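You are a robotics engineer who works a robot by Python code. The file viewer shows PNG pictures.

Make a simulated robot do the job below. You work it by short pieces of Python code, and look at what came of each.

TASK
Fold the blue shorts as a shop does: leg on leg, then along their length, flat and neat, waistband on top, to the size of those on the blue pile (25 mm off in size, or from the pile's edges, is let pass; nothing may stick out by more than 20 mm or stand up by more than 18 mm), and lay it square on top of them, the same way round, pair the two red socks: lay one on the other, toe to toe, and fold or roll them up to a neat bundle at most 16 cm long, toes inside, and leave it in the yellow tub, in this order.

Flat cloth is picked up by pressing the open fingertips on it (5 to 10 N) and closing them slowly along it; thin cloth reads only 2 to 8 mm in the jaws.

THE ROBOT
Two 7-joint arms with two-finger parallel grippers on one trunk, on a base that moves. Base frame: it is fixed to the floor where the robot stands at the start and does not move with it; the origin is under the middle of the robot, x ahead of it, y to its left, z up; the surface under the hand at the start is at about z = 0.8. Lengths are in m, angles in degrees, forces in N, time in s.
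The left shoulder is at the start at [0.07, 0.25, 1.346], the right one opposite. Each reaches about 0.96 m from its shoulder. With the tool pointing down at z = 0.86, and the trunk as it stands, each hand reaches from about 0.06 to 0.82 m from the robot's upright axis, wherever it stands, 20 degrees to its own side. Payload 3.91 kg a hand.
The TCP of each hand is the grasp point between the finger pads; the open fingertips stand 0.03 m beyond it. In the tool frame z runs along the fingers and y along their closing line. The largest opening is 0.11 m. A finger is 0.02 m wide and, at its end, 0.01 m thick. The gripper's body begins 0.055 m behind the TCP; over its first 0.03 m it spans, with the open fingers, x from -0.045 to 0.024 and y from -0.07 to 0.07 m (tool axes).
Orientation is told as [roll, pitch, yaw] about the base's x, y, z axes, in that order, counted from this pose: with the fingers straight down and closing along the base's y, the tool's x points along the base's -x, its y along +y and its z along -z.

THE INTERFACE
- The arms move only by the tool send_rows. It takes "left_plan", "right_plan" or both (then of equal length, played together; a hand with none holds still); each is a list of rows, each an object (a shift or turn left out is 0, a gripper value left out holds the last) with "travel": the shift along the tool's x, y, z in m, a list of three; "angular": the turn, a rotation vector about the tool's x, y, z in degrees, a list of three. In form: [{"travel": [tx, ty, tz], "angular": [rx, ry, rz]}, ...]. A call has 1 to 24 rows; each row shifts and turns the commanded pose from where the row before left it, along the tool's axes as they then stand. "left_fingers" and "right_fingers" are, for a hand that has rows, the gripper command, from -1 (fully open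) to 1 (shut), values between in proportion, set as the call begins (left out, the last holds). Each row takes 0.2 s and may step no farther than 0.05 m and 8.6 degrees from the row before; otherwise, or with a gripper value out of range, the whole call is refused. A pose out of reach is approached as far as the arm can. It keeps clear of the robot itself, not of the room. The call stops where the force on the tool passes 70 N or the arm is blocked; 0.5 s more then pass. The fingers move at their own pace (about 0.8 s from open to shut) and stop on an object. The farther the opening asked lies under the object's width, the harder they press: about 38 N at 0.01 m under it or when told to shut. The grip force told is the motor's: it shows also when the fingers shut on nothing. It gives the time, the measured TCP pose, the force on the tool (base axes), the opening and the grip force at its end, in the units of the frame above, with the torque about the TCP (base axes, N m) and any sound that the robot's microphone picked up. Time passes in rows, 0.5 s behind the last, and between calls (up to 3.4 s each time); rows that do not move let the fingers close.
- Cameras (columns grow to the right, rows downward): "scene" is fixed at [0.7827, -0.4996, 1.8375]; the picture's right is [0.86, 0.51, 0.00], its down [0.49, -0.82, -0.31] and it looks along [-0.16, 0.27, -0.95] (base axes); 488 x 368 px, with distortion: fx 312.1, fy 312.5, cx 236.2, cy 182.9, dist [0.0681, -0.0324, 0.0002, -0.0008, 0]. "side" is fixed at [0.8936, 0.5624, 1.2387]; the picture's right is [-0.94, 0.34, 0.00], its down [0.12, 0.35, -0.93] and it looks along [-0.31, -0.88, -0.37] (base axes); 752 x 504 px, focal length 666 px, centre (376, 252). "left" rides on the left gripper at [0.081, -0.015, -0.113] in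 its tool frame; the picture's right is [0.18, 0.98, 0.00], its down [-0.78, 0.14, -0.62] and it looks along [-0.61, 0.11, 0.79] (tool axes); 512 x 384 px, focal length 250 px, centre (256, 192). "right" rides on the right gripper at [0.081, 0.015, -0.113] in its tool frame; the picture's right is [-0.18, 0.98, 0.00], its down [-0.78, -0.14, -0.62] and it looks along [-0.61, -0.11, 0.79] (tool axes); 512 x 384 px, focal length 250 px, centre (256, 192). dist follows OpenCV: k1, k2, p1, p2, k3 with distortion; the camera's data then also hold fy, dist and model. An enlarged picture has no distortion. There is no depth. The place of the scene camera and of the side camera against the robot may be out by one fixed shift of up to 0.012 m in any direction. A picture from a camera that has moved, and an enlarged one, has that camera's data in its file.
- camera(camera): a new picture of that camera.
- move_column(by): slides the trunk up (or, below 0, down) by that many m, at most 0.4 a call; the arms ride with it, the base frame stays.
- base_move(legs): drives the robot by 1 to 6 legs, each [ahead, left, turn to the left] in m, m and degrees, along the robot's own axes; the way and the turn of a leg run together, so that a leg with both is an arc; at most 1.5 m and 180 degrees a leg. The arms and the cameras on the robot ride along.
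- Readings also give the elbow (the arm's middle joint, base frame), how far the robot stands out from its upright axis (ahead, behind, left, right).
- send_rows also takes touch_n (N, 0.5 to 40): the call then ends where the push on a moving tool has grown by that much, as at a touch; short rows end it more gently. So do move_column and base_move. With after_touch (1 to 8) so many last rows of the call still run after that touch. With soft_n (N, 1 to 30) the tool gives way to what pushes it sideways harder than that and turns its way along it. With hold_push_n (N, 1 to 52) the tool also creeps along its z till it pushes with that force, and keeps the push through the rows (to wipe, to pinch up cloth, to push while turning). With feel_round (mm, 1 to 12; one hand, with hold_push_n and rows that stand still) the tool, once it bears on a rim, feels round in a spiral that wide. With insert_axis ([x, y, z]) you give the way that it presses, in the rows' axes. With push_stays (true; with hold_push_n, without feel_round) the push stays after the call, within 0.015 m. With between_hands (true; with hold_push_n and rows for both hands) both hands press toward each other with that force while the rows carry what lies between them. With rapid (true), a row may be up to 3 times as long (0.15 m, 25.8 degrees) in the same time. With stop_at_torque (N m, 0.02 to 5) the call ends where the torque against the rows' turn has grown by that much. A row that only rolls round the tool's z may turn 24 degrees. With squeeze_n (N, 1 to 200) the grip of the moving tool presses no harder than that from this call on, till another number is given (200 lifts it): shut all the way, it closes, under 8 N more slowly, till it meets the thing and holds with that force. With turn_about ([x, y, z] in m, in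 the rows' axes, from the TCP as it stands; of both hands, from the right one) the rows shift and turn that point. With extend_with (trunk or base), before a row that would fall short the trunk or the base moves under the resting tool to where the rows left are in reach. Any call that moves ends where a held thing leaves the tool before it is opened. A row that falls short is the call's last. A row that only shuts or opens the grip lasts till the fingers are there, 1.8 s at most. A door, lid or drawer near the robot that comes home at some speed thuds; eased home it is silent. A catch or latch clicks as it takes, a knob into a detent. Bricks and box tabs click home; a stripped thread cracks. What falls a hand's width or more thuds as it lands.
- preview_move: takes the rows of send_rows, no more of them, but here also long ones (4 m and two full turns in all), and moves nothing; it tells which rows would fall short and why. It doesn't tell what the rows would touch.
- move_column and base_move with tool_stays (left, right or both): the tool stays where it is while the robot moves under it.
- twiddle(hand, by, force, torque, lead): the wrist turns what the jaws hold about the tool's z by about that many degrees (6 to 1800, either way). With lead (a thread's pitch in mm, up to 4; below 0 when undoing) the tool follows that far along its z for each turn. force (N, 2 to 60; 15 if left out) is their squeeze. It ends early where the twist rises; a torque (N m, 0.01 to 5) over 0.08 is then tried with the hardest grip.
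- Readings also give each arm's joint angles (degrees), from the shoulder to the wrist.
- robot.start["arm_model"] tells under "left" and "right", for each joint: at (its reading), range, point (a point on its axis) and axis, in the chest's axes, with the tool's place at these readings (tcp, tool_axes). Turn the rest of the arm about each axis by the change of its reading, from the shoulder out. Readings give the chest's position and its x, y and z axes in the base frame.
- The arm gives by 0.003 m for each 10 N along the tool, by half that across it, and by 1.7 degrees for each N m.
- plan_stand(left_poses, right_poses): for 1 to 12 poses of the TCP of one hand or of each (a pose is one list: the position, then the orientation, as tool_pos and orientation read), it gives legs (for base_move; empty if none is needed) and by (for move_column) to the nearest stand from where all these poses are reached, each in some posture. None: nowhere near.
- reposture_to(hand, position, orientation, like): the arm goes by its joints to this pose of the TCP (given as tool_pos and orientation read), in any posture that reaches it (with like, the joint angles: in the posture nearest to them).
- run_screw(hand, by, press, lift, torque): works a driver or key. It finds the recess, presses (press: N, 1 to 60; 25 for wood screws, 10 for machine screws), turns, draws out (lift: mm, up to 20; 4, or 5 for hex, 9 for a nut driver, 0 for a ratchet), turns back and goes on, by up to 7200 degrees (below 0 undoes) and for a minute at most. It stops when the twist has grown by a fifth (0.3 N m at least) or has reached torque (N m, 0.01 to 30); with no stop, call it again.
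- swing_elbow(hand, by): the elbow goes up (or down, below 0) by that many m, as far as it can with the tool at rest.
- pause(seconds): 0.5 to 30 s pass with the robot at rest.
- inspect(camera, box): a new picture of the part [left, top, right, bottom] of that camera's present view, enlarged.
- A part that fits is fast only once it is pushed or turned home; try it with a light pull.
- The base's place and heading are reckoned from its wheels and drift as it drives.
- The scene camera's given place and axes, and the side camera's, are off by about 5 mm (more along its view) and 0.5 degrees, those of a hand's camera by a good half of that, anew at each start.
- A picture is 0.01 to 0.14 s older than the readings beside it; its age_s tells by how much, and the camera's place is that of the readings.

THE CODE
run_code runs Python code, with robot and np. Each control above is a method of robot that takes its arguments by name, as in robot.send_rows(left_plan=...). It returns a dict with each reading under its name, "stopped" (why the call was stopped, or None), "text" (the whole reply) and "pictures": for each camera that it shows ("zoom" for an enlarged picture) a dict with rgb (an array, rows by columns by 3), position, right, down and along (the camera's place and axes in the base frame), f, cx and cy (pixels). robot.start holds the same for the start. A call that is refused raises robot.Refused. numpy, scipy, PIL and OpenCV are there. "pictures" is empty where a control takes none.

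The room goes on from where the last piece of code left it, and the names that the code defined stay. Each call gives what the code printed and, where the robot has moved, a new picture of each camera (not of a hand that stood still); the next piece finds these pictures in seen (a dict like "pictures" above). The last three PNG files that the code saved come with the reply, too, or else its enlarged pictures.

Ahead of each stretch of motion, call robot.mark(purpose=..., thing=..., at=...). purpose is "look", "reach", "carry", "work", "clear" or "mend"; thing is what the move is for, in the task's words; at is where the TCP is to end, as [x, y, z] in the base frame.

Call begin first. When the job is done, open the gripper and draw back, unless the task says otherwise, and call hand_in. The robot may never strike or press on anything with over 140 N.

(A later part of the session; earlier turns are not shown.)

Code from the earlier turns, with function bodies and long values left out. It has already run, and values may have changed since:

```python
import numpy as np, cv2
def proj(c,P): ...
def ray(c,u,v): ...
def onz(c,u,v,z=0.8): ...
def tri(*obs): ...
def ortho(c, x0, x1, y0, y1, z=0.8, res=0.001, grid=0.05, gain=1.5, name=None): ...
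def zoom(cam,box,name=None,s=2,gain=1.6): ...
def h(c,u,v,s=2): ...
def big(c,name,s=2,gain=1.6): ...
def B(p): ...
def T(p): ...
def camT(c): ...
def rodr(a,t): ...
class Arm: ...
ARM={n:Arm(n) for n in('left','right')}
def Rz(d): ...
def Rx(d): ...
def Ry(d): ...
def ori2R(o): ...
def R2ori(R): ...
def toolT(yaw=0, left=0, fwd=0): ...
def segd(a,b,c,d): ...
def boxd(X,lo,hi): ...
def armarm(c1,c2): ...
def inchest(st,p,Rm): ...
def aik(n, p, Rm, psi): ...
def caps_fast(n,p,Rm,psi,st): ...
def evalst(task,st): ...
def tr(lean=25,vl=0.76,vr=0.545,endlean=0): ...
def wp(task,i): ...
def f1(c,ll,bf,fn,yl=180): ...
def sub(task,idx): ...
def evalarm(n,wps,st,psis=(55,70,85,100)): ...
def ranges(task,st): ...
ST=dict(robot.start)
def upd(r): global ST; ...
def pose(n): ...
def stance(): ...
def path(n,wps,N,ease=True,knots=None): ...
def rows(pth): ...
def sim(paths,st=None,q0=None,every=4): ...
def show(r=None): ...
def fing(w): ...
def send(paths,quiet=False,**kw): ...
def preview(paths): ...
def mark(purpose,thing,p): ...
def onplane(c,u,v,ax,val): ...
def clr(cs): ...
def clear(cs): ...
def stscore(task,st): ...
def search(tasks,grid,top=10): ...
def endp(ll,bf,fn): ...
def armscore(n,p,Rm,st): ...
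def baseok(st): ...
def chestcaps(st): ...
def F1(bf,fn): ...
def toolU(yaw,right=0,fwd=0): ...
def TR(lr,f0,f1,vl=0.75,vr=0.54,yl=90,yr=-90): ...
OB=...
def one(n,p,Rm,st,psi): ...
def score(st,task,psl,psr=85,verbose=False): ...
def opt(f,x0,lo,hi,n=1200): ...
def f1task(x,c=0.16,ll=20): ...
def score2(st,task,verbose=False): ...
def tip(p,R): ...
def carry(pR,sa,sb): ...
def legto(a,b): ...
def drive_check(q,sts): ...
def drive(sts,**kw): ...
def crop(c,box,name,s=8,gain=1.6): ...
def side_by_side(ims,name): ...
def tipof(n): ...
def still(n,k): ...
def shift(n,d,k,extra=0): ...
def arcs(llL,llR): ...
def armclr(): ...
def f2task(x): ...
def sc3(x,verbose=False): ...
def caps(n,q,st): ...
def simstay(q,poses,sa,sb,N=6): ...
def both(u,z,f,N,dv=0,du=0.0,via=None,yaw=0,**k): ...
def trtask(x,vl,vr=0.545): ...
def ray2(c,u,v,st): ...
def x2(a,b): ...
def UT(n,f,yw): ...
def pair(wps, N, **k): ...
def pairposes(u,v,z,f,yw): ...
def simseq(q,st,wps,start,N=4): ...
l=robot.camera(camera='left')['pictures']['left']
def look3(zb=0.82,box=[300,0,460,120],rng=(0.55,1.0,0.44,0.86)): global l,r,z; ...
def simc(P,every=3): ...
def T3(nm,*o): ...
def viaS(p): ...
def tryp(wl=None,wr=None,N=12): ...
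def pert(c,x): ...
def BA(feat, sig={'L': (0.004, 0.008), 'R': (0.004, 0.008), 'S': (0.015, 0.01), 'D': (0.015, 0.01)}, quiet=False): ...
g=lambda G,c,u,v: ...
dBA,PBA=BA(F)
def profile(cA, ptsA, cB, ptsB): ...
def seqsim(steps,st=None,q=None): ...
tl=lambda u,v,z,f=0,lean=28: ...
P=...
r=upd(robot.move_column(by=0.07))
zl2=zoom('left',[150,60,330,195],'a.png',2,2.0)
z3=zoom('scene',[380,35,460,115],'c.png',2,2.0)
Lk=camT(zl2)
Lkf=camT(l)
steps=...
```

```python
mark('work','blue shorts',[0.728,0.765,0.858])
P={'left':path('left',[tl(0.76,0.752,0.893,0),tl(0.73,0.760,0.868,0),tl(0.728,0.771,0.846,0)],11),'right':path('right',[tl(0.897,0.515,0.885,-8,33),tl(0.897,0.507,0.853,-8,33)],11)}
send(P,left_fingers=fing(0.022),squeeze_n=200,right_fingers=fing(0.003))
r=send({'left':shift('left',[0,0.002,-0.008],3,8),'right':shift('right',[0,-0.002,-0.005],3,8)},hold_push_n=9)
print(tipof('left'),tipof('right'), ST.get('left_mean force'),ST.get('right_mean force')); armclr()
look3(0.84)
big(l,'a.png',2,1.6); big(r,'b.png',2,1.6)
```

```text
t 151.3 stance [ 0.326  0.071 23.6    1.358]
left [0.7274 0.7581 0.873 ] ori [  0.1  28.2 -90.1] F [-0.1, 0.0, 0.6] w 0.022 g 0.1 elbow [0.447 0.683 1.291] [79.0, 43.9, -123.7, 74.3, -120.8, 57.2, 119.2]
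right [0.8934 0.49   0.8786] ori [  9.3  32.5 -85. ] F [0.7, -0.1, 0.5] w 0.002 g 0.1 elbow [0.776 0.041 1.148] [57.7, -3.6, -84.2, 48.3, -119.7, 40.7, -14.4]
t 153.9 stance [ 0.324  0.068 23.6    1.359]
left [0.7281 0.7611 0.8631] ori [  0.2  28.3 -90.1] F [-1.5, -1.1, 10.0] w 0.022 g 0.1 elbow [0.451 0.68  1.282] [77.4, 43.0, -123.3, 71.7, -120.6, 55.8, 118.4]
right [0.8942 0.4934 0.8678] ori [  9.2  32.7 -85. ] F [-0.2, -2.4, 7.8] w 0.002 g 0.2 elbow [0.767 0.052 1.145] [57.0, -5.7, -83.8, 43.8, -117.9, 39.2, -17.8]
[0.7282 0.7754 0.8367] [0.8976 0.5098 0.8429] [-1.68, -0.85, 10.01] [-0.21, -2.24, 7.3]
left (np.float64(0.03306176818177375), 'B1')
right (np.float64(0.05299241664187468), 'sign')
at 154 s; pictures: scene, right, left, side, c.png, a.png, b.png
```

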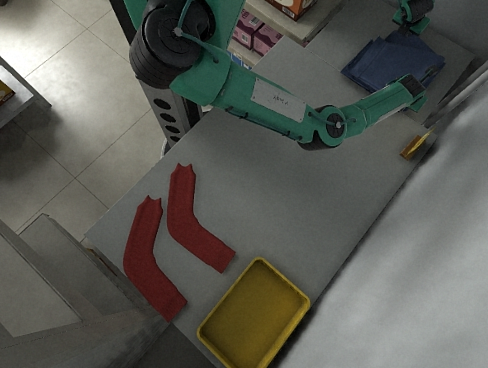

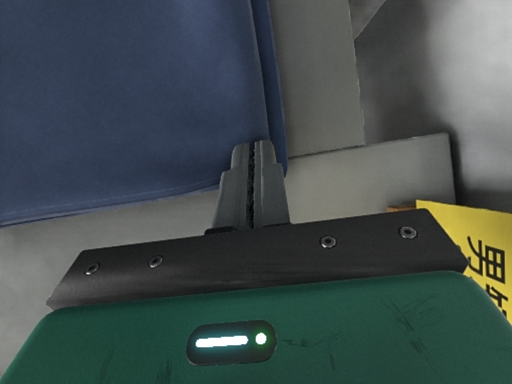

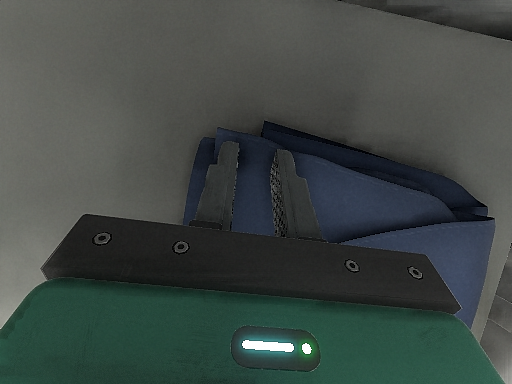

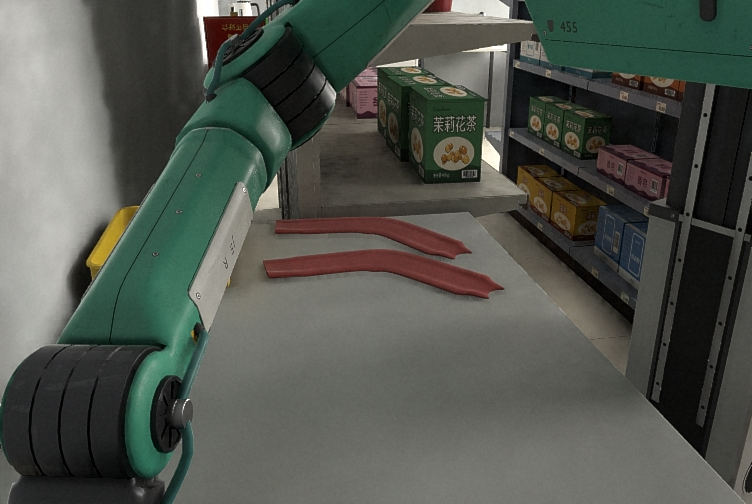

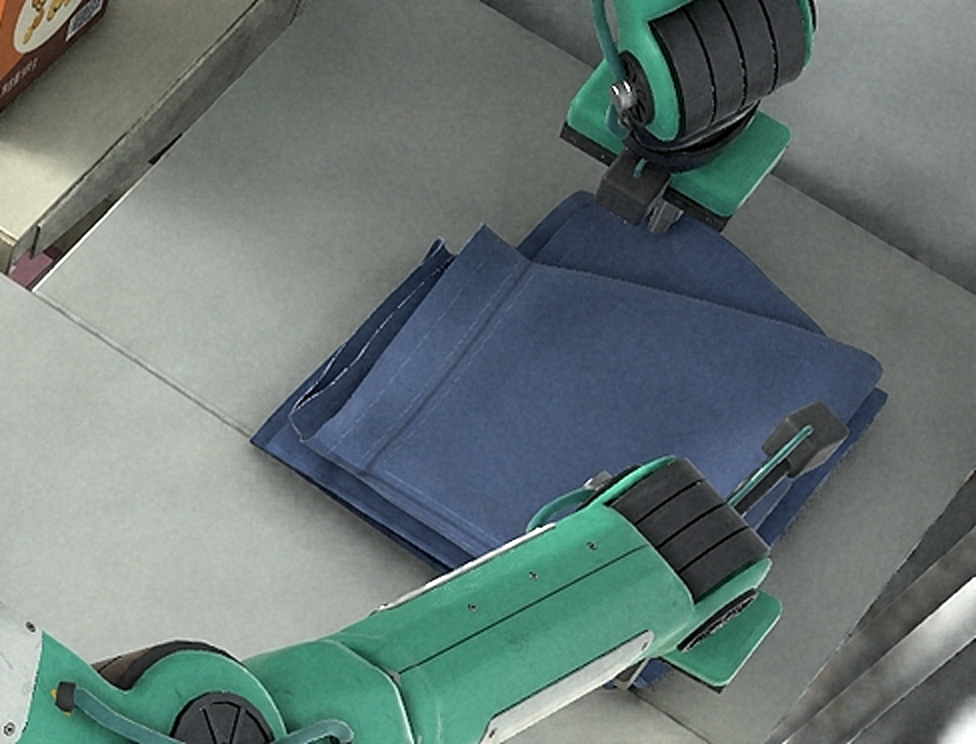

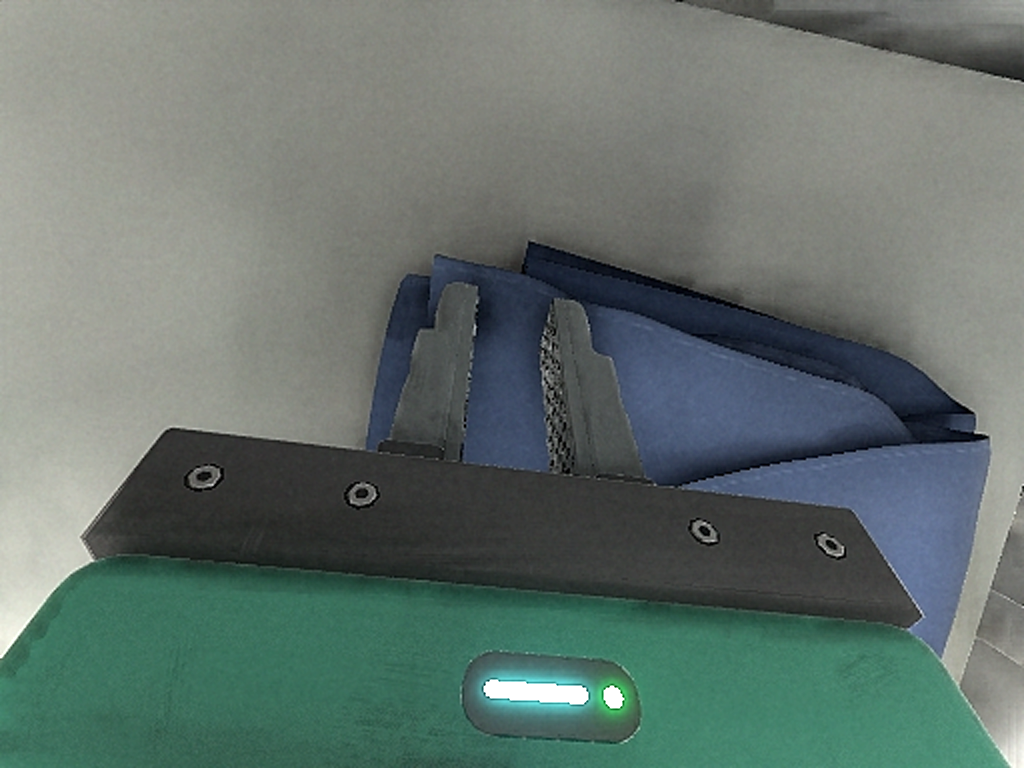

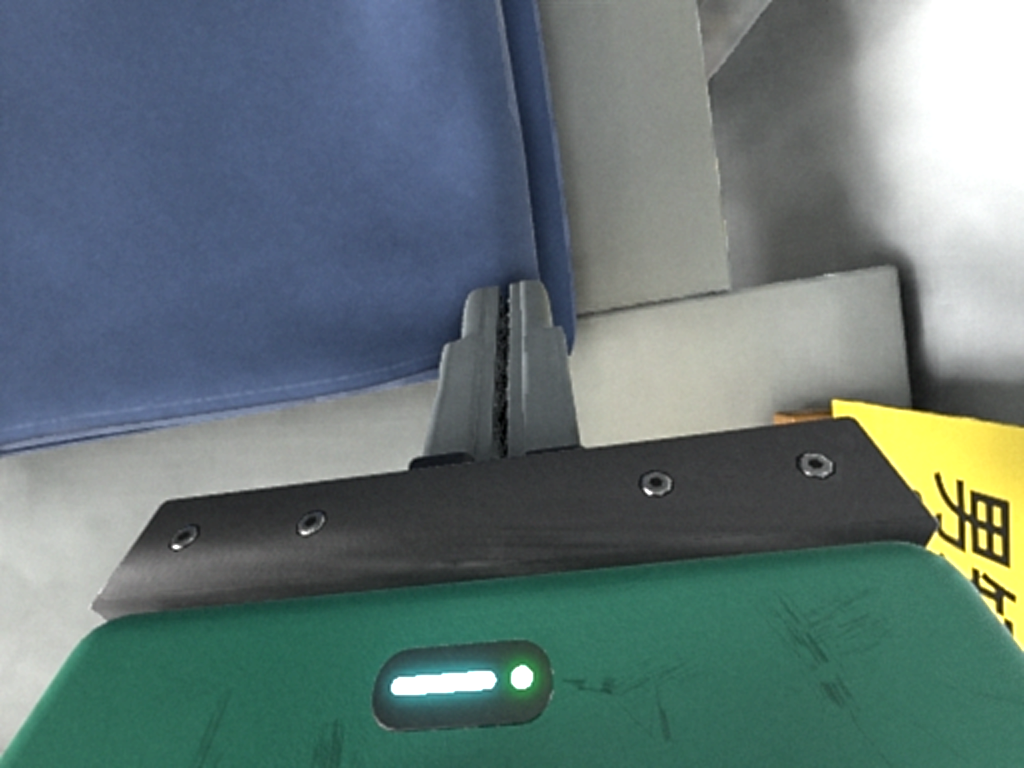

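```python
z3=zoom('scene',[420,42,455,78],'a.png',2,2.0)
zl3=zoom('left',[400,170,512,254],'b.png',2,2.0)
```

```text
at 154 s; pictures: a.png, b.png
```

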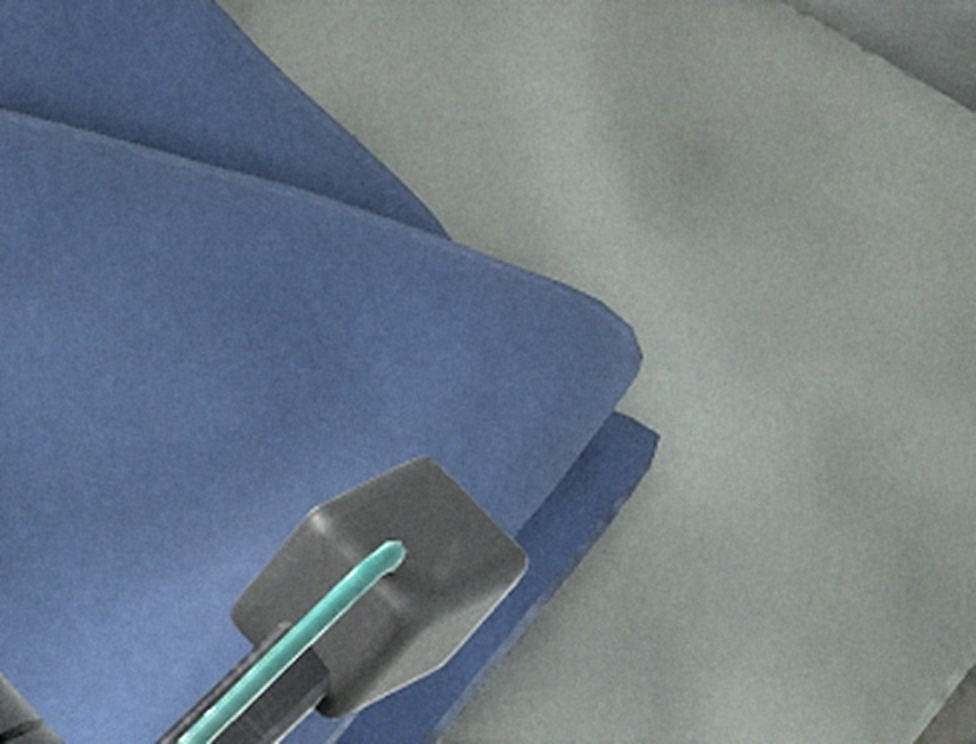

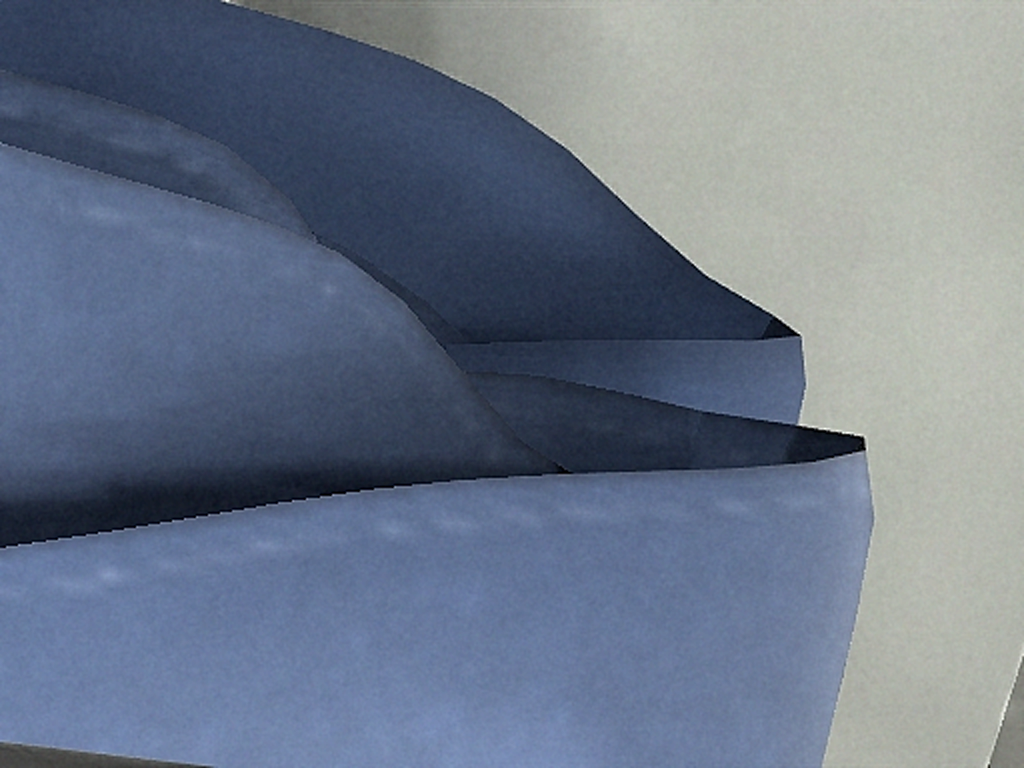

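```python
S3=pert(camT(z3),dBA['S']); L3=pert(camT(zl3),dBA['L'])
T3('pile corner',h(S3,659,436),h(L3,800,336))
T3('fold corner',h(S3,642,358),h(L3,865,440)); T3('fold corner2',h(S3,632,327),h(L3,865,451))
profile(S3,[(300,187),(455,240),(560,283),(600,301),(632,327)],pert(Lk,dBA['L']),[(0,493),(150,473),(300,457),(420,453),(520,452),(590,455)])
T3('pile corner',h(S3,659,436),h(pert(Lk,dBA['L']),641,431))
```

```text
pile corner [0.9191 0.7642 0.828 ] [0.0005 0.0005]
fold corner [0.9073 0.7581 0.845 ] [0.0004 0.0004]
fold corner2 [0.9023 0.7579 0.8494] [0.0005 0.0005]
(300, 187) [0.8422 0.7445 0.8508] 0.0
(455, 240) [0.8691 0.7517 0.8517] 0.0
(560, 283) [0.8879 0.7553 0.8521] 0.0
(600, 301) [0.8953 0.7566 0.8521] 0.0
(632, 327) [0.9025 0.7576 0.8502] 0.0
pile corner [0.9195 0.7643 0.8284] [0.0001 0.0001]
at 154 s; pictures: none, as the robot has not moved
```

```python
zk=zoom('scene',[90,150,260,330],'a.png',2,1.7)
SK=camT(zk)
ortho(SK,0.36,0.90,-0.62,-0.10,0.803,0.0006,0.05,1.7,'b.png');
```

```text
at 154 s; pictures: a.png, b.png
```

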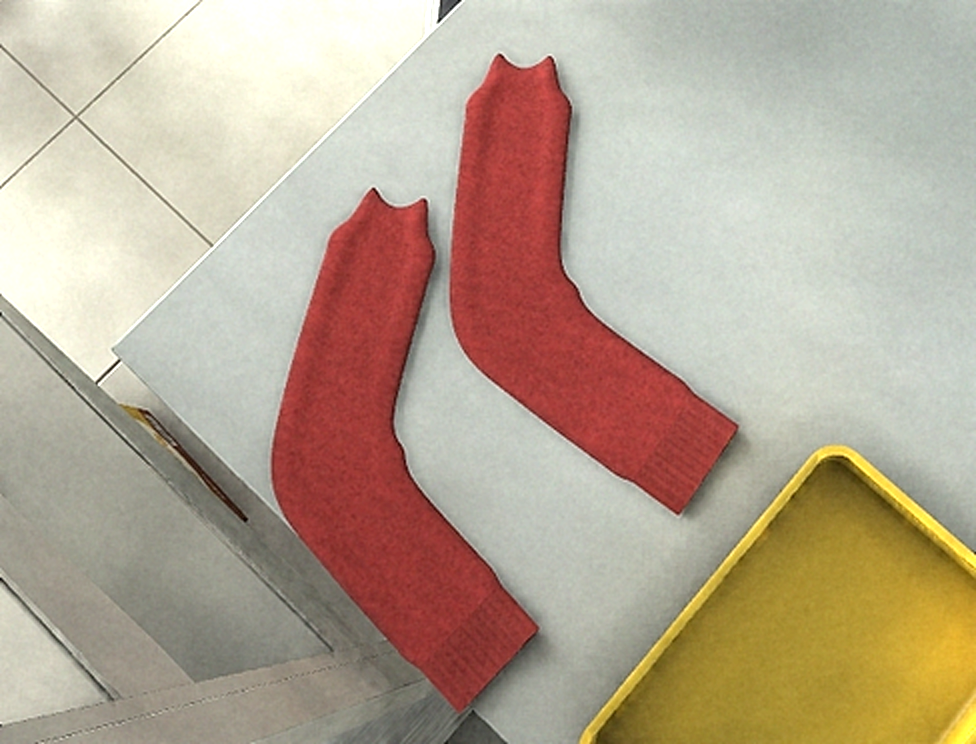

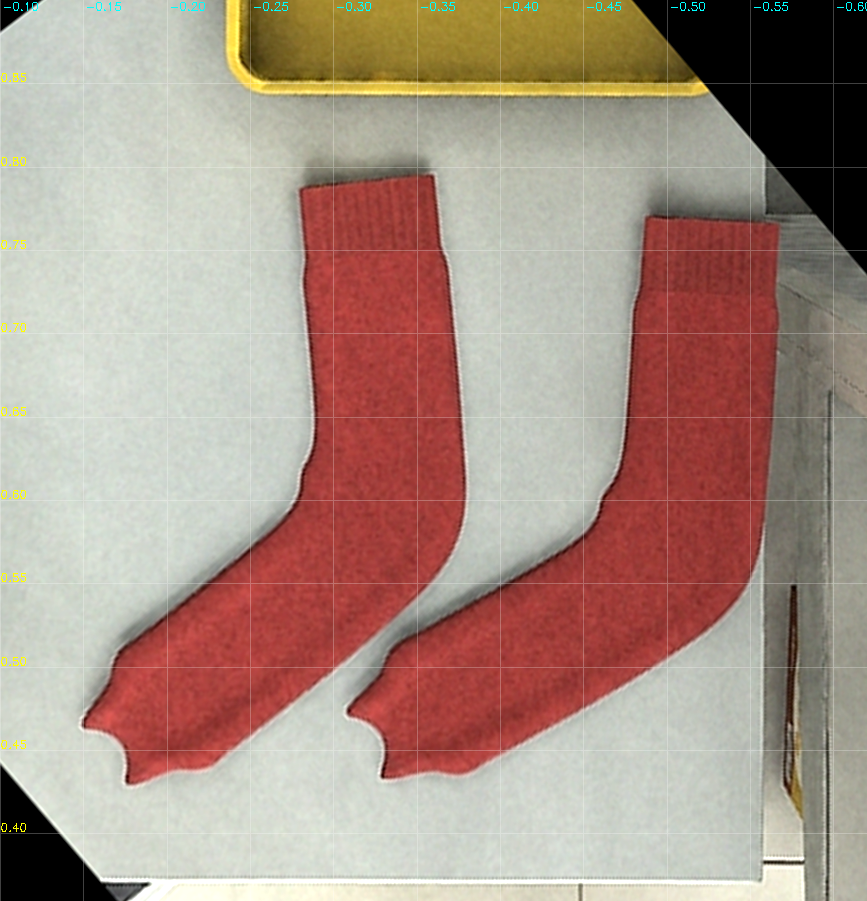

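```python
OB['tub']=([0.843,-0.545,0.8],[1.06,-0.235,0.872])
LO=np.array([v[0] for v in OB.values()],float); HI=np.array([v[1] for v in OB.values()],float); NM=list(OB)
def TS(d,flip=False,lean=0,pitch=0):
    # closing line along direction d (deg, table frame); wrist leans to the left of d by lean, and toward d by pitch
    return Rz(d)@toolU(90 if flip else -90,-lean,pitch)
print(np.round(TS(0,False,20,0),2))
def task(flip,lean):
    Lp=[tip([0.747,-0.526,0.80],TS(-3,flip,lean)),tip([0.72,-0.44,0.94],TS(1,flip,lean*0.6)),tip([0.77,-0.323,0.80],TS(5,flip,0)),tip([0.80,-0.25,0.95],TS(5,flip,0)),tip([0.80,-0.25,0.95],TS(5,flip,0)),tip([0.60,-0.33,0.84],TS(5,flip,0)),tip([0.95,-0.39,0.83],TS(-85,flip,0))]
    Rp=[tip([0.465,-0.345,0.80],TS(-60)),tip([0.42,-0.30,0.94],TS(-56)),tip([0.465,-0.19,0.80],TS(-52)),tip([0.57,-0.31,0.82],TS(-52)),tip([0.655,-0.325,0.83],TS(0)),tip([0.40,-0.3,0.95],TS(-40)),tip([0.40,-0.3,0.95],TS(-40))]
    return {'left':Lp,'right':Rp}
import time as _t
for flip in (True,False):
    t0=_t.time()
    f=lambda x:score2(tuple(x[:4]),task(flip,x[4]))
    best=max([opt(f,x0,[0.0,-0.26,-90,1.15,15],[0.33,0.2,0,1.5,35],120) for x0 in ([0.27,-0.08,-55,1.36,25],[0.22,-0.05,-35,1.36,25])],key=lambda a:a[1])
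    print(flip,np.round(best[0],3),best[1],_t.time()-t0); score2(tuple(best[0][:4]),task(flip,best[0][4]),True)
```

```text
[[-0.    1.    0.  ]
 [ 0.94  0.   -0.34]
 [-0.34 -0.   -0.94]]
True [  0.258   0.011 -65.837   1.393  34.541] 0.009270513453658744 20.060054540634155
0 L 85 [  47.   35.  -81.   68. -131.   28.   19.] 0.016 [ 0.81 -0.08  1.16] R 85 [  58.    9. -110.   87. -123.   66.   -5.] 0.028 aa 0.153
1 L 85 [  55.   49.  -81.  100. -127.   59.   33.] 0.089 [ 0.87 -0.04  1.24] R 85 [  68.   15. -107.  113. -119.   79.    5.] 0.011 aa 0.164
2 L 85 [  39.   48.  -73.   86. -123.   66.   21.] 0.009 [0.85 0.   1.18] R 85 [  58.   -4. -123.   94. -127.   67.   12.] 0.072 aa 0.184
3 L 85 [  33.   65.  -56.  110. -117.   79.   21.] 0.088 [0.88 0.1  1.25] R 70 [  52.   -4.  -99.   73. -126.   75.  -18.] 0.076 aa 0.081
4 L 85 [  33.   65.  -56.  110. -117.   79.   21.] 0.088 [0.88 0.1  1.25] R 85 [  60.  -19. -109.   52. -108.   67.  -77.] 0.122 aa 0.042
5 L 85 [  52.   39.  -93.  102. -126.   71.   51.] 0.144 [ 0.84 -0.08  1.19] R 85 [  68.   18. -107.  117. -120.   80.  -10.] 0.021 aa 0.085
6 L 85 [  51.   41.  -71.   51. -108.   67. -100.] 0.029 [ 0.84 -0.07  1.2 ] R 85 [  68.   18. -107.  117. -120.   80.  -10.] 0.021 aa 0.292
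False [  0.23    0.119 -63.433   1.155  29.064] 0.009543971980185098 16.123631477355957
0 L 100 [  82.   28. -102.   65.  -95.   44. -169.] 0.018 [ 0.8  -0.07  1.1 ] R 85 [  76.   19.  -93.   98. -104.   85.  -13.] 0.104 aa 0.156
1 L 85 [  85.   37.  -84.   85. -101.   77. -157.] 0.134 [ 0.83 -0.02  1.13] R 85 [ 86.  23. -85. 113. -92.  95.  -7.] 0.128 aa 0.156
2 L 85 [  71.   44.  -82.   87. -103.   84. -160.] 0.01 [0.85 0.04 1.06] R 85 [  76.    9.  -98.  111. -107.   85.    2.] 0.096 aa 0.169
3 L 85 [  85.   57.  -81.  100.  -92.   95. -159.] 0.115 [0.88 0.11 1.14] R 85 [  78.    3.  -93.   83. -101.   85.  -21.] 0.106 aa 0.081
4 L 85 [  85.   57.  -81.  100.  -92.   95. -159.] 0.115 [0.88 0.11 1.14] R 85 [ 80. -10. -92.  61. -99.  85. -82.] 0.122 aa 0.042
5 L 85 [  77.   34.  -87.  100. -101.   88. -136.] 0.163 [ 0.82 -0.03  1.08] R 85 [ 87.  26. -84. 116. -91.  95. -23.] 0.137 aa 0.085
6 L 85 [ 79.  32. -82.  39. -98.  84.  76.] 0.011 [ 0.81 -0.05  1.09] R 85 [ 87.  26. -84. 116. -91.  95. -23.] 0.137 aa 0.272
at 154 s; pictures: none, as the robot has not moved
```

```python
TUB=OB.pop('tub')
LO=np.array([v[0] for v in OB.values()],float); HI=np.array([v[1] for v in OB.values()],float); NM=list(OB)
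def task(flip,lean,pit=0):
    Lp=[tip([0.747,-0.52,0.80],TS(-3,flip,lean,pit)),tip([0.76,-0.44,0.94],TS(1,flip,lean*0.6)),tip([0.77,-0.323,0.80],TS(5,flip,0)),tip([0.78,-0.25,0.95],TS(5,flip,0)),tip([0.60,-0.33,0.84],TS(5,flip,0)),tip([0.95,-0.39,0.83],TS(-85,flip,0))]
    Rp=[tip([0.465,-0.345,0.80],TS(-60)),tip([0.44,-0.28,0.94],TS(-56)),tip([0.465,-0.19,0.80],TS(-52)),tip([0.655,-0.325,0.83],TS(0,False,-10)),tip([0.42,-0.33,0.97],TS(-40)),tip([0.42,-0.33,0.97],TS(-40))]
    return {'left':Lp,'right':Rp}
for flip in (True,False):
    f=lambda x:score2(tuple(x[:4]),task(flip,x[4]))
    best=max([opt(f,x0,[0.0,-0.26,-90,1.15,15],[0.33,0.2,0,1.5,36],200) for x0 in ([0.24,0.06,-60,1.33,33],[0.22,0.05,-45,1.25,33])],key=lambda a:a[1])
    print(flip,np.round(best[0],3),best[1]); score2(tuple(best[0][:4]),task(flip,best[0][4]),True)
```

```text
True [  0.212   0.035 -61.571   1.15   27.718] 0.02206594746200314
0 L 85 [  71.   39.  -83.   81. -110.   55.   13.] 0.028 [ 0.82 -0.06  1.05] R 85 [  76.   14.  -95.  105. -105.   85.    0.] 0.024 aa 0.156
1 L 85 [ 85.  48. -83.  93. -98.  78.  18.] 0.078 [ 0.85 -0.02  1.13] R 85 [ 87.  12. -85. 117. -91.  95.   9.] 0.023 aa 0.196
2 L 85 [  67.   53.  -79.   98. -104.   85.   20.] 0.138 [0.85 0.04 1.06] R 85 [  76.   -0. -100.  112. -107.   86.   15.] 0.037 aa 0.184
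3 L 85 [ 84.  66. -79. 111. -91.  96.  21.] 0.13 [0.86 0.11 1.13] R 85 [ 80. -11. -92.  63. -89.  83. -77.] 0.079 aa 0.032
4 L 85 [  75.   43.  -86.  113. -102.   89.   47.] 0.145 [ 0.83 -0.04  1.07] R 100 [102.  19. -95. 117. -81.  84. -15.] 0.054 aa 0.062
5 L 85 [  77.   43.  -80.   57.  -98.   85. -100.] 0.074 [ 0.84 -0.04  1.08] R 100 [102.  19. -95. 117. -81.  84. -15.] 0.054 aa 0.255
False [  0.277   0.142 -72.669   1.284  36.   ] 0.010839993266662323
0 L 100 [  68.   36. -100.   68. -118.   29. -150.] 0.088 [ 0.84 -0.08  1.15] R 85 [  67.   12.  -99.   85. -112.   75.  -25.] 0.156 aa 0.150
1 L 85 [  69.   48.  -80.   89. -113.   65. -153.] 0.104 [ 0.89 -0.01  1.19] R 85 [  76.   16.  -95.  107. -105.   86.  -15.] 0.155 aa 0.180
2 L 100 [  69.   48.  -99.   85. -103.   65. -151.] 0.108 [ 0.89 -0.01  1.18] R 85 [  67.    6. -108.  101. -118.   76.   -9.] 0.152 aa 0.169
3 L 85 [  61.   63.  -72.  108. -104.   87. -149.] 0.066 [0.92 0.09 1.2 ] R 85 [  69.  -20.  -99.   39.  -91.   76. -103.] 0.175 aa 0.032
4 L 85 [  64.   37.  -89.   98. -113.   78. -130.] 0.152 [ 0.84 -0.06  1.14] R 85 [  78.   21.  -91.  105. -102.   88.  -38.] 0.161 aa 0.062
5 L 85 [  64.   41.  -75.   47. -103.   75.   83.] 0.011 [ 0.86 -0.05  1.15] R 85 [  78.   21.  -91.  105. -102.   88.  -38.] 0.161 aa 0.318
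at 154 s; pictures: none, as the robot has not moved
```

```python
def task(flip,lean,pit=0):
    Lp=[tip([0.747,-0.515,0.80],TS(-3,flip,lean,pit)),tip([0.76,-0.44,0.94],TS(1,flip,lean*0.8)),tip([0.77,-0.315,0.80],TS(5,flip,20,-8)),tip([0.79,-0.22,0.95],TS(5,flip,0)),tip([0.60,-0.33,0.84],TS(5,flip,0)),tip([0.95,-0.39,0.83],TS(-85,flip,0))]
    Rp=[tip([0.465,-0.345,0.80],TS(-60)),tip([0.44,-0.28,0.94],TS(-56)),tip([0.465,-0.19,0.80],TS(-52)),tip([0.655,-0.325,0.83],TS(0,False,-10)),tip([0.38,-0.33,0.97],TS(-50)),tip([0.38,-0.33,0.97],TS(-50))]
    return {'left':Lp,'right':Rp}
for st in [(0.25,0.06,-62,1.30),(0.26,0.05,-62,1.358),(0.24,0.08,-55,1.28),(0.27,0.08,-65,1.25)]:
    print(st,score2(st,task(True,33),True))
```

```text
0 L 85 [  59.   31.  -85.   70. -121.   38.   16.] 0.048 [ 0.81 -0.06  1.12] R 85 [  64.   18. -102.   97. -118.   74.   -7.] 0.043 aa 0.151
1 L 85 [  68.   45.  -82.   94. -118.   58.   26.] 0.106 [0.87 0.01 1.19] R 85 [  75.   19.  -98.  117. -109.   85.    4.] 0.032 aa 0.187
2 L 85 [  47.   51.  -78.  101. -140.   60.   34.] 0.116 [0.86 0.09 1.12] R 85 [  65.    5. -113.  106. -122.   75.   10.] 0.064 aa 0.149
3 L 85 [  58.   63.  -71.  112. -107.   86.   24.] 0.092 [0.89 0.13 1.2 ] R 85 [  69.   -8. -100.   58.  -95.   73.  -84.] 0.106 aa 0.048
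4 L 85 [  64.   34.  -93.  101. -115.   78.   48.] 0.144 [ 0.83 -0.05  1.15] R 85 [  75.   31.  -93.  124. -107.   88.   -9.] 0.085 aa 0.087
5 L 85 [  65.   34.  -79.   47. -103.   74. -101.] 0.074 [ 0.83 -0.06  1.16] R 85 [  75.   31.  -93.  124. -107.   88.   -9.] 0.085 aa 0.316
(0.25, 0.06, -62, 1.3) 0.03177180832904389
0 L 85 [  54.   29.  -86.   64. -123.   33.   15.] 0.048 [ 0.8  -0.07  1.15] R 85 [  60.   17. -105.   92. -122.   70.   -7.] 0.039 aa 0.151
1 L 85 [  62.   44.  -83.   93. -123.   54.   27.] 0.105 [0.87 0.   1.22] R 85 [  70.   19. -103.  115. -116.   81.    5.] 0.019 aa 0.187
2 L 85 [  41.   48.  -78.   96. -145.   56.   36.] 0.12 [0.85 0.08 1.15] R 85 [  61.    4. -117.  101. -126.   70.   10.] 0.07 aa 0.149
3 L 85 [  49.   62.  -69.  111. -113.   82.   24.] 0.085 [0.89 0.13 1.23] R 85 [  64.  -10. -103.   54.  -97.   68.  -86.] 0.112 aa 0.048
4 L 85 [  59.   32.  -95.   97. -120.   73.   48.] 0.144 [ 0.83 -0.06  1.18] R 85 [  70.   31.  -98.  122. -114.   84.   -9.] 0.075 aa 0.087
5 L 85 [  60.   32.  -78.   42. -104.   69. -102.] 0.074 [ 0.83 -0.07  1.19] R 85 [  70.   31.  -98.  122. -114.   84.   -9.] 0.075 aa 0.321
(0.26, 0.05, -62, 1.358) 0.019486192310235295
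0 L 85 [  64.   19.  -89.   58. -111.   38.    5.] 0.048 [ 0.77 -0.05  1.11] R 85 [  64.   26.  -98.  101. -117.   76.   -5.] 0.037 aa 0.148
1 L 85 [  73.   33.  -86.   84. -112.   58.   20.] 0.106 [0.84 0.02 1.18] R 85 [  75.   27.  -95.  120. -107.   87.    5.] 0.027 aa 0.187
2 L 85 [  57.   41.  -86.   94. -134.   60.   31.] 0.14 [0.84 0.1  1.11] R 85 [  66.   13. -109.  110. -121.   77.   11.] 0.054 aa 0.149
3 L 85 [  71.   52.  -81.  104. -103.   87.   21.] 0.113 [0.87 0.14 1.2 ] R 85 [ 70.   1. -96.  64. -95.  74. -81.] 0.089 aa 0.048
4 L 85 [  68.   24.  -94.   93. -111.   78.   42.] 0.145 [ 0.8  -0.03  1.14] R 85 [  75.   40.  -90.  126. -104.   89.   -8.] 0.085 aa 0.087
5 L 85 [  71.   14.  -83.   21.  -98.   74. -114.] 0.074 [ 0.76 -0.09  1.16] R 85 [  75.   40.  -90.  126. -104.   89.   -8.] 0.085 aa 0.268
(0.24, 0.08, -55, 1.28) 0.027078772989252167
0 L 85 [  62.   35.  -85.   77. -122.   43.   22.] 0.048 [ 0.85 -0.05  1.09] R 85 [  68.   19.  -99.  100. -114.   78.  -10.] 0.066 aa 0.152
1 L 85 [  72.   48.  -82.   98. -115.   63.   29.] 0.095 [0.9  0.   1.17] R 85 [  78.   20.  -94.  119. -103.   89.    1.] 0.063 aa 0.187
2 L 85 [  50.   54.  -78.  107. -137.   66.   38.] 0.087 [0.89 0.08 1.09] R 85 [  69.    8. -109.  112. -118.   79.    7.] 0.069 aa 0.149
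3 L 85 [  65.   66.  -72.  116. -102.   89.   29.] 0.069 [0.92 0.13 1.18] R 85 [ 72.  -7. -97.  63. -94.  77. -84.] 0.111 aa 0.048
4 L 85 [  68.   35.  -91.  105. -111.   81.   52.] 0.141 [ 0.85 -0.07  1.12] R 85 [  80.   32.  -89.  124. -100.   91.  -13.] 0.112 aa 0.087
5 L 85 [  67.   40.  -78.   56. -103.   78.  -94.] 0.074 [ 0.87 -0.04  1.13] R 85 [  80.   32.  -89.  124. -100.   91.  -13.] 0.112 aa 0.330
(0.27, 0.08, -65, 1.25) 0.03766031721442633
at 154 s; pictures: none, as the robot has not moved
```

```python
for pit,lean in ((0,28),(12,28),(12,18)):
    print(pit,lean)
    steps=[{'left':tl(0.722,0.755,0.872,2),'right':tl(0.88,0.485,0.885,-6,33)},
    {'left':tl(0.675,0.66,0.875,pit,lean),'right':tip([0.76,0.22,0.99],TS(12,False,-18))},
    {'left':tl(0.672,0.668,0.84,pit,lean),'right':tip([0.72,0.05,1.0],TS(18,False,-5))},
    {'left':tl(0.70,0.655,0.89,pit,lean)},
    {'left':tl(0.89,0.635,0.885,0,lean)},
    {'left':tl(0.899,0.64,0.84,0,lean)},
    {'left':tl(0.78,0.56,0.96,0,15)}]
    seqsim(steps)
```

```text
0 28
l e0.000 el[0.45 0.69 1.3 ] 0.036 flat q[  81   44 -123   78 -119   62  118] | r e0.000 el[0.8  0.01 1.15] 0.054 sign q[  59    2  -84   59 -121   45   -9] aa 0.156
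l e0.000 el[0.43 0.7  1.31] 0.033 B1 q[  82   47 -125   97 -128   69  136] | r e0.000 el[ 0.85 -0.21  1.22] 0.113 sign q[  64   35  -87  117 -115   71    3] aa 0.166
l e0.000 el[0.43 0.69 1.29] 0.019 B1 q[  78   46 -126   93 -130   65  137] | r e0.000 el[ 0.82 -0.32  1.26] 0.148 wall q[  66   54  -92  136 -115   80    0] aa 0.271
l e0.000 el[0.44 0.69 1.31] 0.024 B1 q[  83   45 -124   95 -125   70  134] | r e0.000 el[ 0.82 -0.32  1.26] 0.175 wall q[  66   54  -92  136 -115   80    0] aa 0.361
l e0.000 el[0.58 0.58 1.27] 0.049 B2 q[  78   20 -117   56 -112   68  116] | r e0.000 el[ 0.82 -0.32  1.26] 0.175 wall q[  66   54  -92  136 -115   80    0] aa 0.358
l e0.000 el[0.59 0.55 1.23] 0.061 wall2 q[  73   15 -116   45 -111   64  113] | r e0.000 el[ 0.82 -0.32  1.26] 0.175 wall q[  66   54  -92  136 -115   80    0] aa 0.343
l e0.000 el[0.49 0.67 1.33] 0.036 B2 q[  87   38 -114   93 -107   73  128] | r e0.000 el[ 0.82 -0.32  1.26] 0.175 wall q[  66   54  -92  136 -115   80    0] aa 0.314
12 28
l e0.000 el[0.45 0.69 1.3 ] 0.036 flat q[  81   44 -123   78 -119   62  118] | r e0.000 el[0.8  0.01 1.15] 0.054 sign q[  59    2  -84   59 -121   45   -9] aa 0.156
l e0.000 el[0.46 0.68 1.31] 0.049 B2 q[  82   42 -125   90 -117   75  126] | r e0.000 el[ 0.85 -0.21  1.22] 0.113 sign q[  64   35  -87  117 -115   71    3] aa 0.162
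l e0.000 el[0.47 0.67 1.29] 0.042 B1 q[  79   40 -126   86 -118   72  126] | r e0.000 el[ 0.82 -0.32  1.26] 0.148 wall q[  66   54  -92  136 -115   80    0] aa 0.265
l e0.000 el[0.48 0.67 1.31] 0.047 B1 q[  83   39 -124   88 -115   77  124] | r e0.000 el[ 0.82 -0.32  1.26] 0.175 wall q[  66   54  -92  136 -115   80    0] aa 0.363
l e0.000 el[0.58 0.58 1.27] 0.052 B2 q[  78   20 -117   56 -111   68  116] | r e0.000 el[ 0.82 -0.32  1.26] 0.175 wall q[  66   54  -92  136 -115   80    0] aa 0.359
l e0.000 el[0.59 0.55 1.24] 0.061 wall2 q[  73   15 -117   45 -111   64  113] | r e0.000 el[ 0.82 -0.32  1.26] 0.175 wall q[  66   54  -92  136 -115   80    0] aa 0.343
l e0.000 el[0.49 0.67 1.33] 0.036 B2 q[  87   38 -114   93 -107   73  128] | r e0.000 el[ 0.82 -0.32  1.26] 0.175 wall q[  66   54  -92  136 -115   80    0] aa 0.314
12 18
l e0.000 el[0.45 0.69 1.3 ] 0.036 flat q[  81   44 -123   78 -119   62  118] | r e0.000 el[0.8  0.01 1.15] 0.054 sign q[  59    2  -84   59 -121   45   -9] aa 0.156
l e0.000 el[0.44 0.69 1.31] 0.048 B2 q[  82   45 -122   88 -108   71  117] | r e0.000 el[ 0.85 -0.21  1.22] 0.113 sign q[  64   35  -87  117 -115   71    3] aa 0.167
l e0.000 el[0.45 0.68 1.29] 0.037 B1 q[  79   43 -123   84 -109   67  117] | r e0.000 el[ 0.82 -0.32  1.26] 0.148 wall q[  66   54  -92  136 -115   80    0] aa 0.295
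l e0.000 el[0.46 0.68 1.31] 0.043 B1 q[  83   42 -121   86 -106   72  116] | r e0.000 el[ 0.82 -0.32  1.26] 0.175 wall q[  66   54  -92  136 -115   80    0] aa 0.380
l e0.000 el[0.57 0.59 1.27] 0.050 B2 q[  78   22 -114   54 -102   65  108] | r e0.000 el[ 0.82 -0.32  1.26] 0.175 wall q[  66   54  -92  136 -115   80    0] aa 0.380
l e0.000 el[0.58 0.57 1.24] 0.061 wall2 q[  73   17 -113   43 -101   61  103] | r e0.000 el[ 0.82 -0.32  1.26] 0.175 wall q[  66   54  -92  136 -115   80    0] aa 0.362
l e0.000 el[0.49 0.67 1.34] 0.031 B2 q[  88   37 -116   93 -106   72  128] | r e0.000 el[ 0.82 -0.32  1.26] 0.175 wall q[  66   54  -92  136 -115   80    0] aa 0.314
at 154 s; pictures: none, as the robot has not moved
```

```python
mark('work','blue shorts',[0.675,0.655,0.867])
PL=path('left',[tl(0.724,0.762,0.868,2),tl(0.682,0.672,0.880,10,25),tl(0.674,0.663,0.856,12,24)],16)
PR=path('right',[tl(0.885,0.49,0.88,-6,33),tip([0.79,0.26,0.97],TS(10,False,-18)),tip([0.76,0.09,0.98],TS(16,False,-6))],16)
P={'left':PL,'right':PR}; preview(P)
send(P,left_fingers=fing(0.008),right_fingers=fing(0.05))
lw=robot.camera(camera='left')['pictures']['left']
r=send({'left':shift('left',[0,0.0,-0.008],3,7)},hold_push_n=8)
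print(tipof('left'),tipof('right'), ST.get('left_mean force')); armclr()
l=robot.camera(camera='left')['pictures']['left']; big(l,'a.png',2,1.7)
z=zoom('scene',[335,15,455,120],'b.png',2,1.7)
```

```text
left_plan max step 0.014 m 1.0 deg
right_plan max step 0.036 m 2.7 deg
every row is in reach
t 158.3 stance [ 0.326  0.069 23.6    1.358]
left [0.6799 0.6524 0.8791] ori [-13.1  23.4 -95.3] F [0.0, -0.3, 0.2] w 0.0077 g 0.1 elbow [0.455 0.68  1.296] [80.2, 42.9, -124.3, 88.0, -114.9, 71.3, 122.9]
right [0.7615 0.0872 1.0058] ori [  0.    6.1 -74.2] F [0.3, -0.2, 0.2] w 0.0497 g 0.1 elbow [ 0.833 -0.295  1.241] [65.4, 48.4, -91.3, 127.2, -115.1, 78.2, -2.0]
t 160.5 stance [ 0.325  0.068 23.6    1.358]
left [0.6794 0.6542 0.8688] ori [-12.9  23.5 -95.3] F [-1.1, -0.3, 8.5] w 0.0075 g 0.0 elbow [0.457 0.679 1.289] [78.9, 42.4, -124.2, 86.5, -115.4, 70.3, 122.8]
right [0.7612 0.0869 1.0054] ori [  0.1   6.1 -74.2] F [0.2, 0.0, 0.2] w 0.0497 g 0.0 elbow [ 0.833 -0.294  1.241] [65.3, 48.3, -91.4, 127.1, -115.2, 78.2, -2.0]
[0.6738 0.6664 0.842 ] [0.7604 0.09   0.9756] [-0.88, -0.51, 9.23]
left (np.float64(0.03917148895668287), 'B1')
right (np.float64(0.16232744105096403), 'wall')
at 161 s; pictures: scene, right, left, side, a.png, b.png
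```

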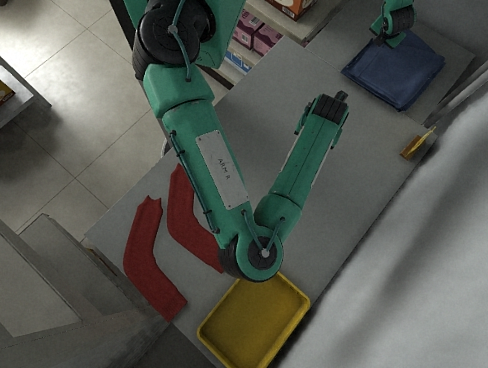

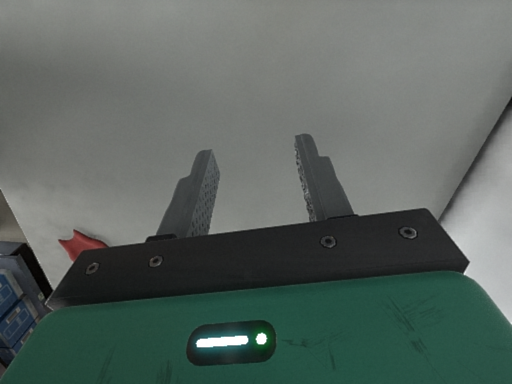

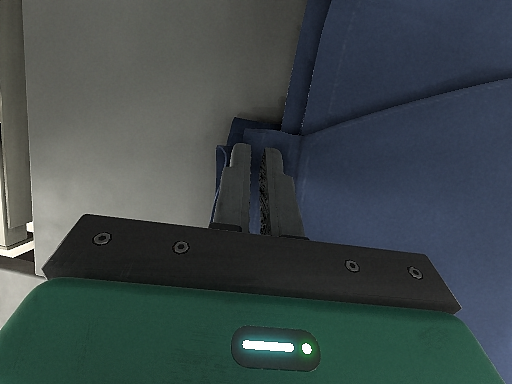

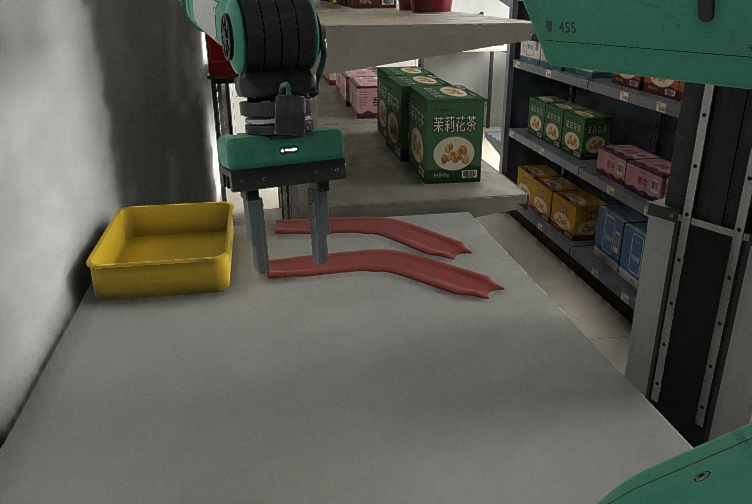

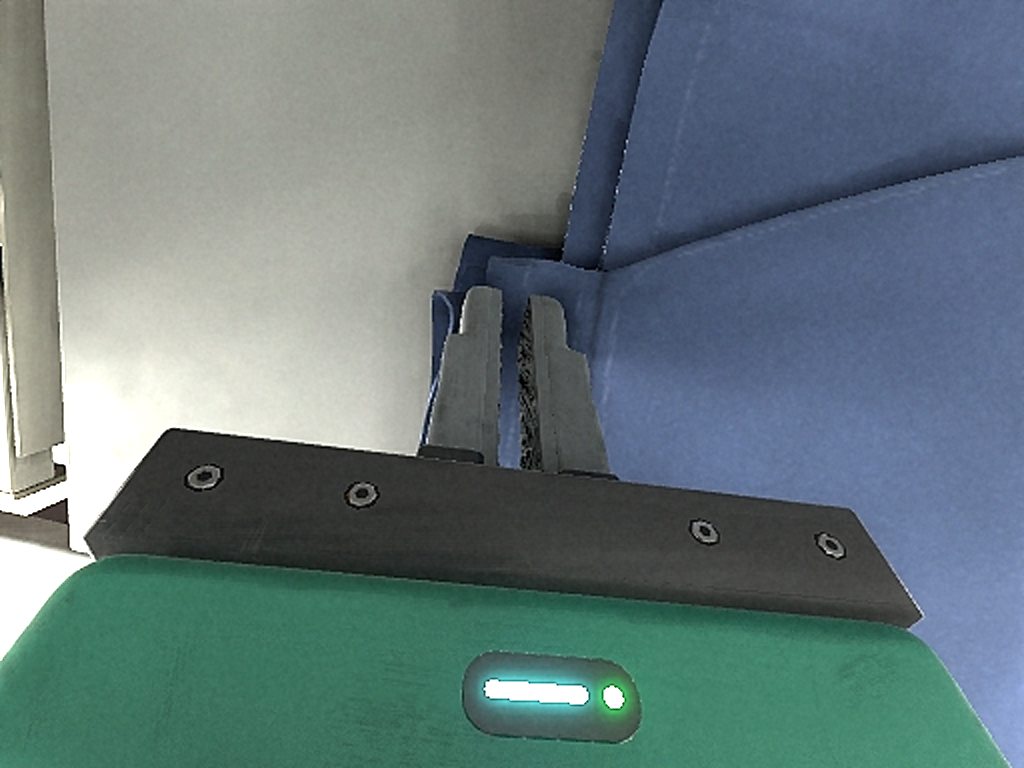

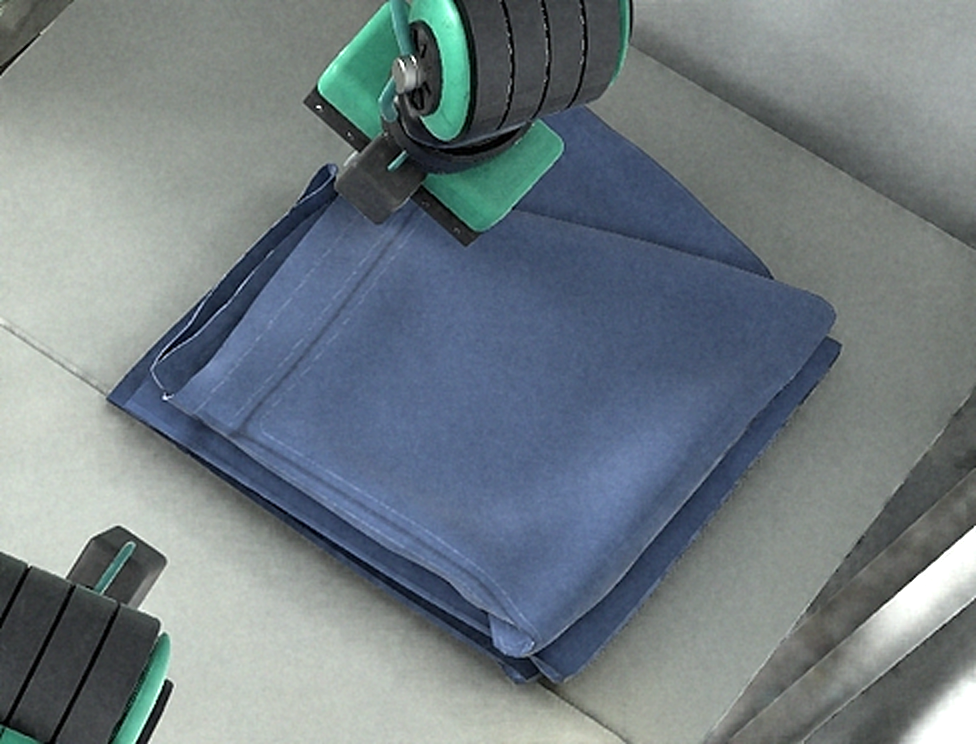

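```python
Sz=pert(camT(z),dBA['S'])
for p in [(620,480),(660,500),(570,560),(720,400)]: print(p,np.round(onz(Sz,p[0]/2,p[1]/2,0.857),3))
mark('work','blue shorts',[0.897,0.61,0.868])
PL=path('left',[tl(0.685,0.66,0.875,11,24),tl(0.86,0.625,0.89,2,24),tl(0.897,0.622,0.858,0,24)],13)
simc({'left':PL},4)
send({'left':PL},left_fingers=fing(0.003))
r=send({'left':shift('left',[0,-0.002,-0.009],3,7)},hold_push_n=10)
print(tipof('left'), ST.get('left_mean force')); armclr()
l=robot.camera(camera='left')['pictures']['left']; big(l,'a.png',2,1.7)
z=zoom('scene',[335,15,455,120],'b.png',2,1.7)
```

```text
(620, 480) [0.874 0.587 0.857]
(660, 500) [0.896 0.59  0.857]
(570, 560) [0.88  0.53  0.857]
(720, 400) [0.887 0.662 0.857]
 0 | l e0.000 el[0.46 0.68 1.29] 0.040 B1 q[  79   42 -124   86 -115   70  122] | r e0.000 el[ 0.83 -0.29  1.24] 0.162 wall q[  65   48  -91  127 -115   78   -2] aa 0.354
 4 | l e0.000 el[0.47 0.68 1.3 ] 0.051 B2 q[  82   41 -122   87 -114   73  123] | r e0.000 el[ 0.83 -0.29  1.24] 0.162 wall q[  65   48  -91  127 -115   78   -2] aa 0.333
 8 | l e0.000 el[0.53 0.63 1.29] 0.062 B2 q[  81   30 -118   73 -110   71  120] | r e0.000 el[ 0.83 -0.29  1.24] 0.162 wall q[  65   48  -91  127 -115   78   -2] aa 0.318
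12 | l e0.000 el[0.58 0.58 1.26] 0.068 wall2 q[  76   19 -115   53 -108   66  114] | r e0.000 el[ 0.83 -0.29  1.24] 0.162 wall q[  65   48  -91  127 -115   78   -2] aa 0.315
13 | l e0.000 el[0.58 0.57 1.25] 0.063 wall2 q[  75   18 -115   51 -108   65  113] | r e0.000 el[ 0.83 -0.29  1.24] 0.162 wall q[  65   48  -91  127 -115   78   -2] aa 0.313
t 163.9 stance [ 0.327  0.068 23.6    1.359]
left [0.8964 0.6107 0.8811] ori [ -0.5  23.9 -90.3] F [0.0, -0.1, -0.1] w 0.002 g 0.0 elbow [0.58  0.573 1.251] [74.9, 18.7, -114.4, 52.0, -109.4, 65.7, 113.3]
right [0.7616 0.0869 1.0053] ori [  0.1   6.1 -74.2] F [-0.1, -0.1, 0.3] w 0.0497 g 0.1 elbow [ 0.833 -0.295  1.241] [65.3, 48.4, -91.4, 127.2, -115.3, 78.2, -1.9]
t 166.1 stance [ 0.325  0.067 23.6    1.359]
left [0.8972 0.6136 0.866 ] ori [ -0.5  24.3 -90.1] F [-0.5, 1.5, 11.2] w 0.002 g 0.1 elbow [0.583 0.563 1.238] [73.0, 17.3, -114.3, 48.2, -109.5, 64.3, 112.0]
right [0.7611 0.0867 1.0055] ori [  0.1   6.2 -74.2] F [-0.1, 0.0, 0.3] w 0.0497 g 0.1 elbow [ 0.833 -0.294  1.241] [65.2, 48.3, -91.4, 127.1, -115.3, 78.2, -2.0]
[0.8969 0.6259 0.8387] [0.0, 1.78, 9.45]
left (np.float64(0.06443278899483694), 'B1')
right (np.float64(0.16209996649871933), 'wall')
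at 166 s; pictures: scene, left, side, a.png, b.png
```

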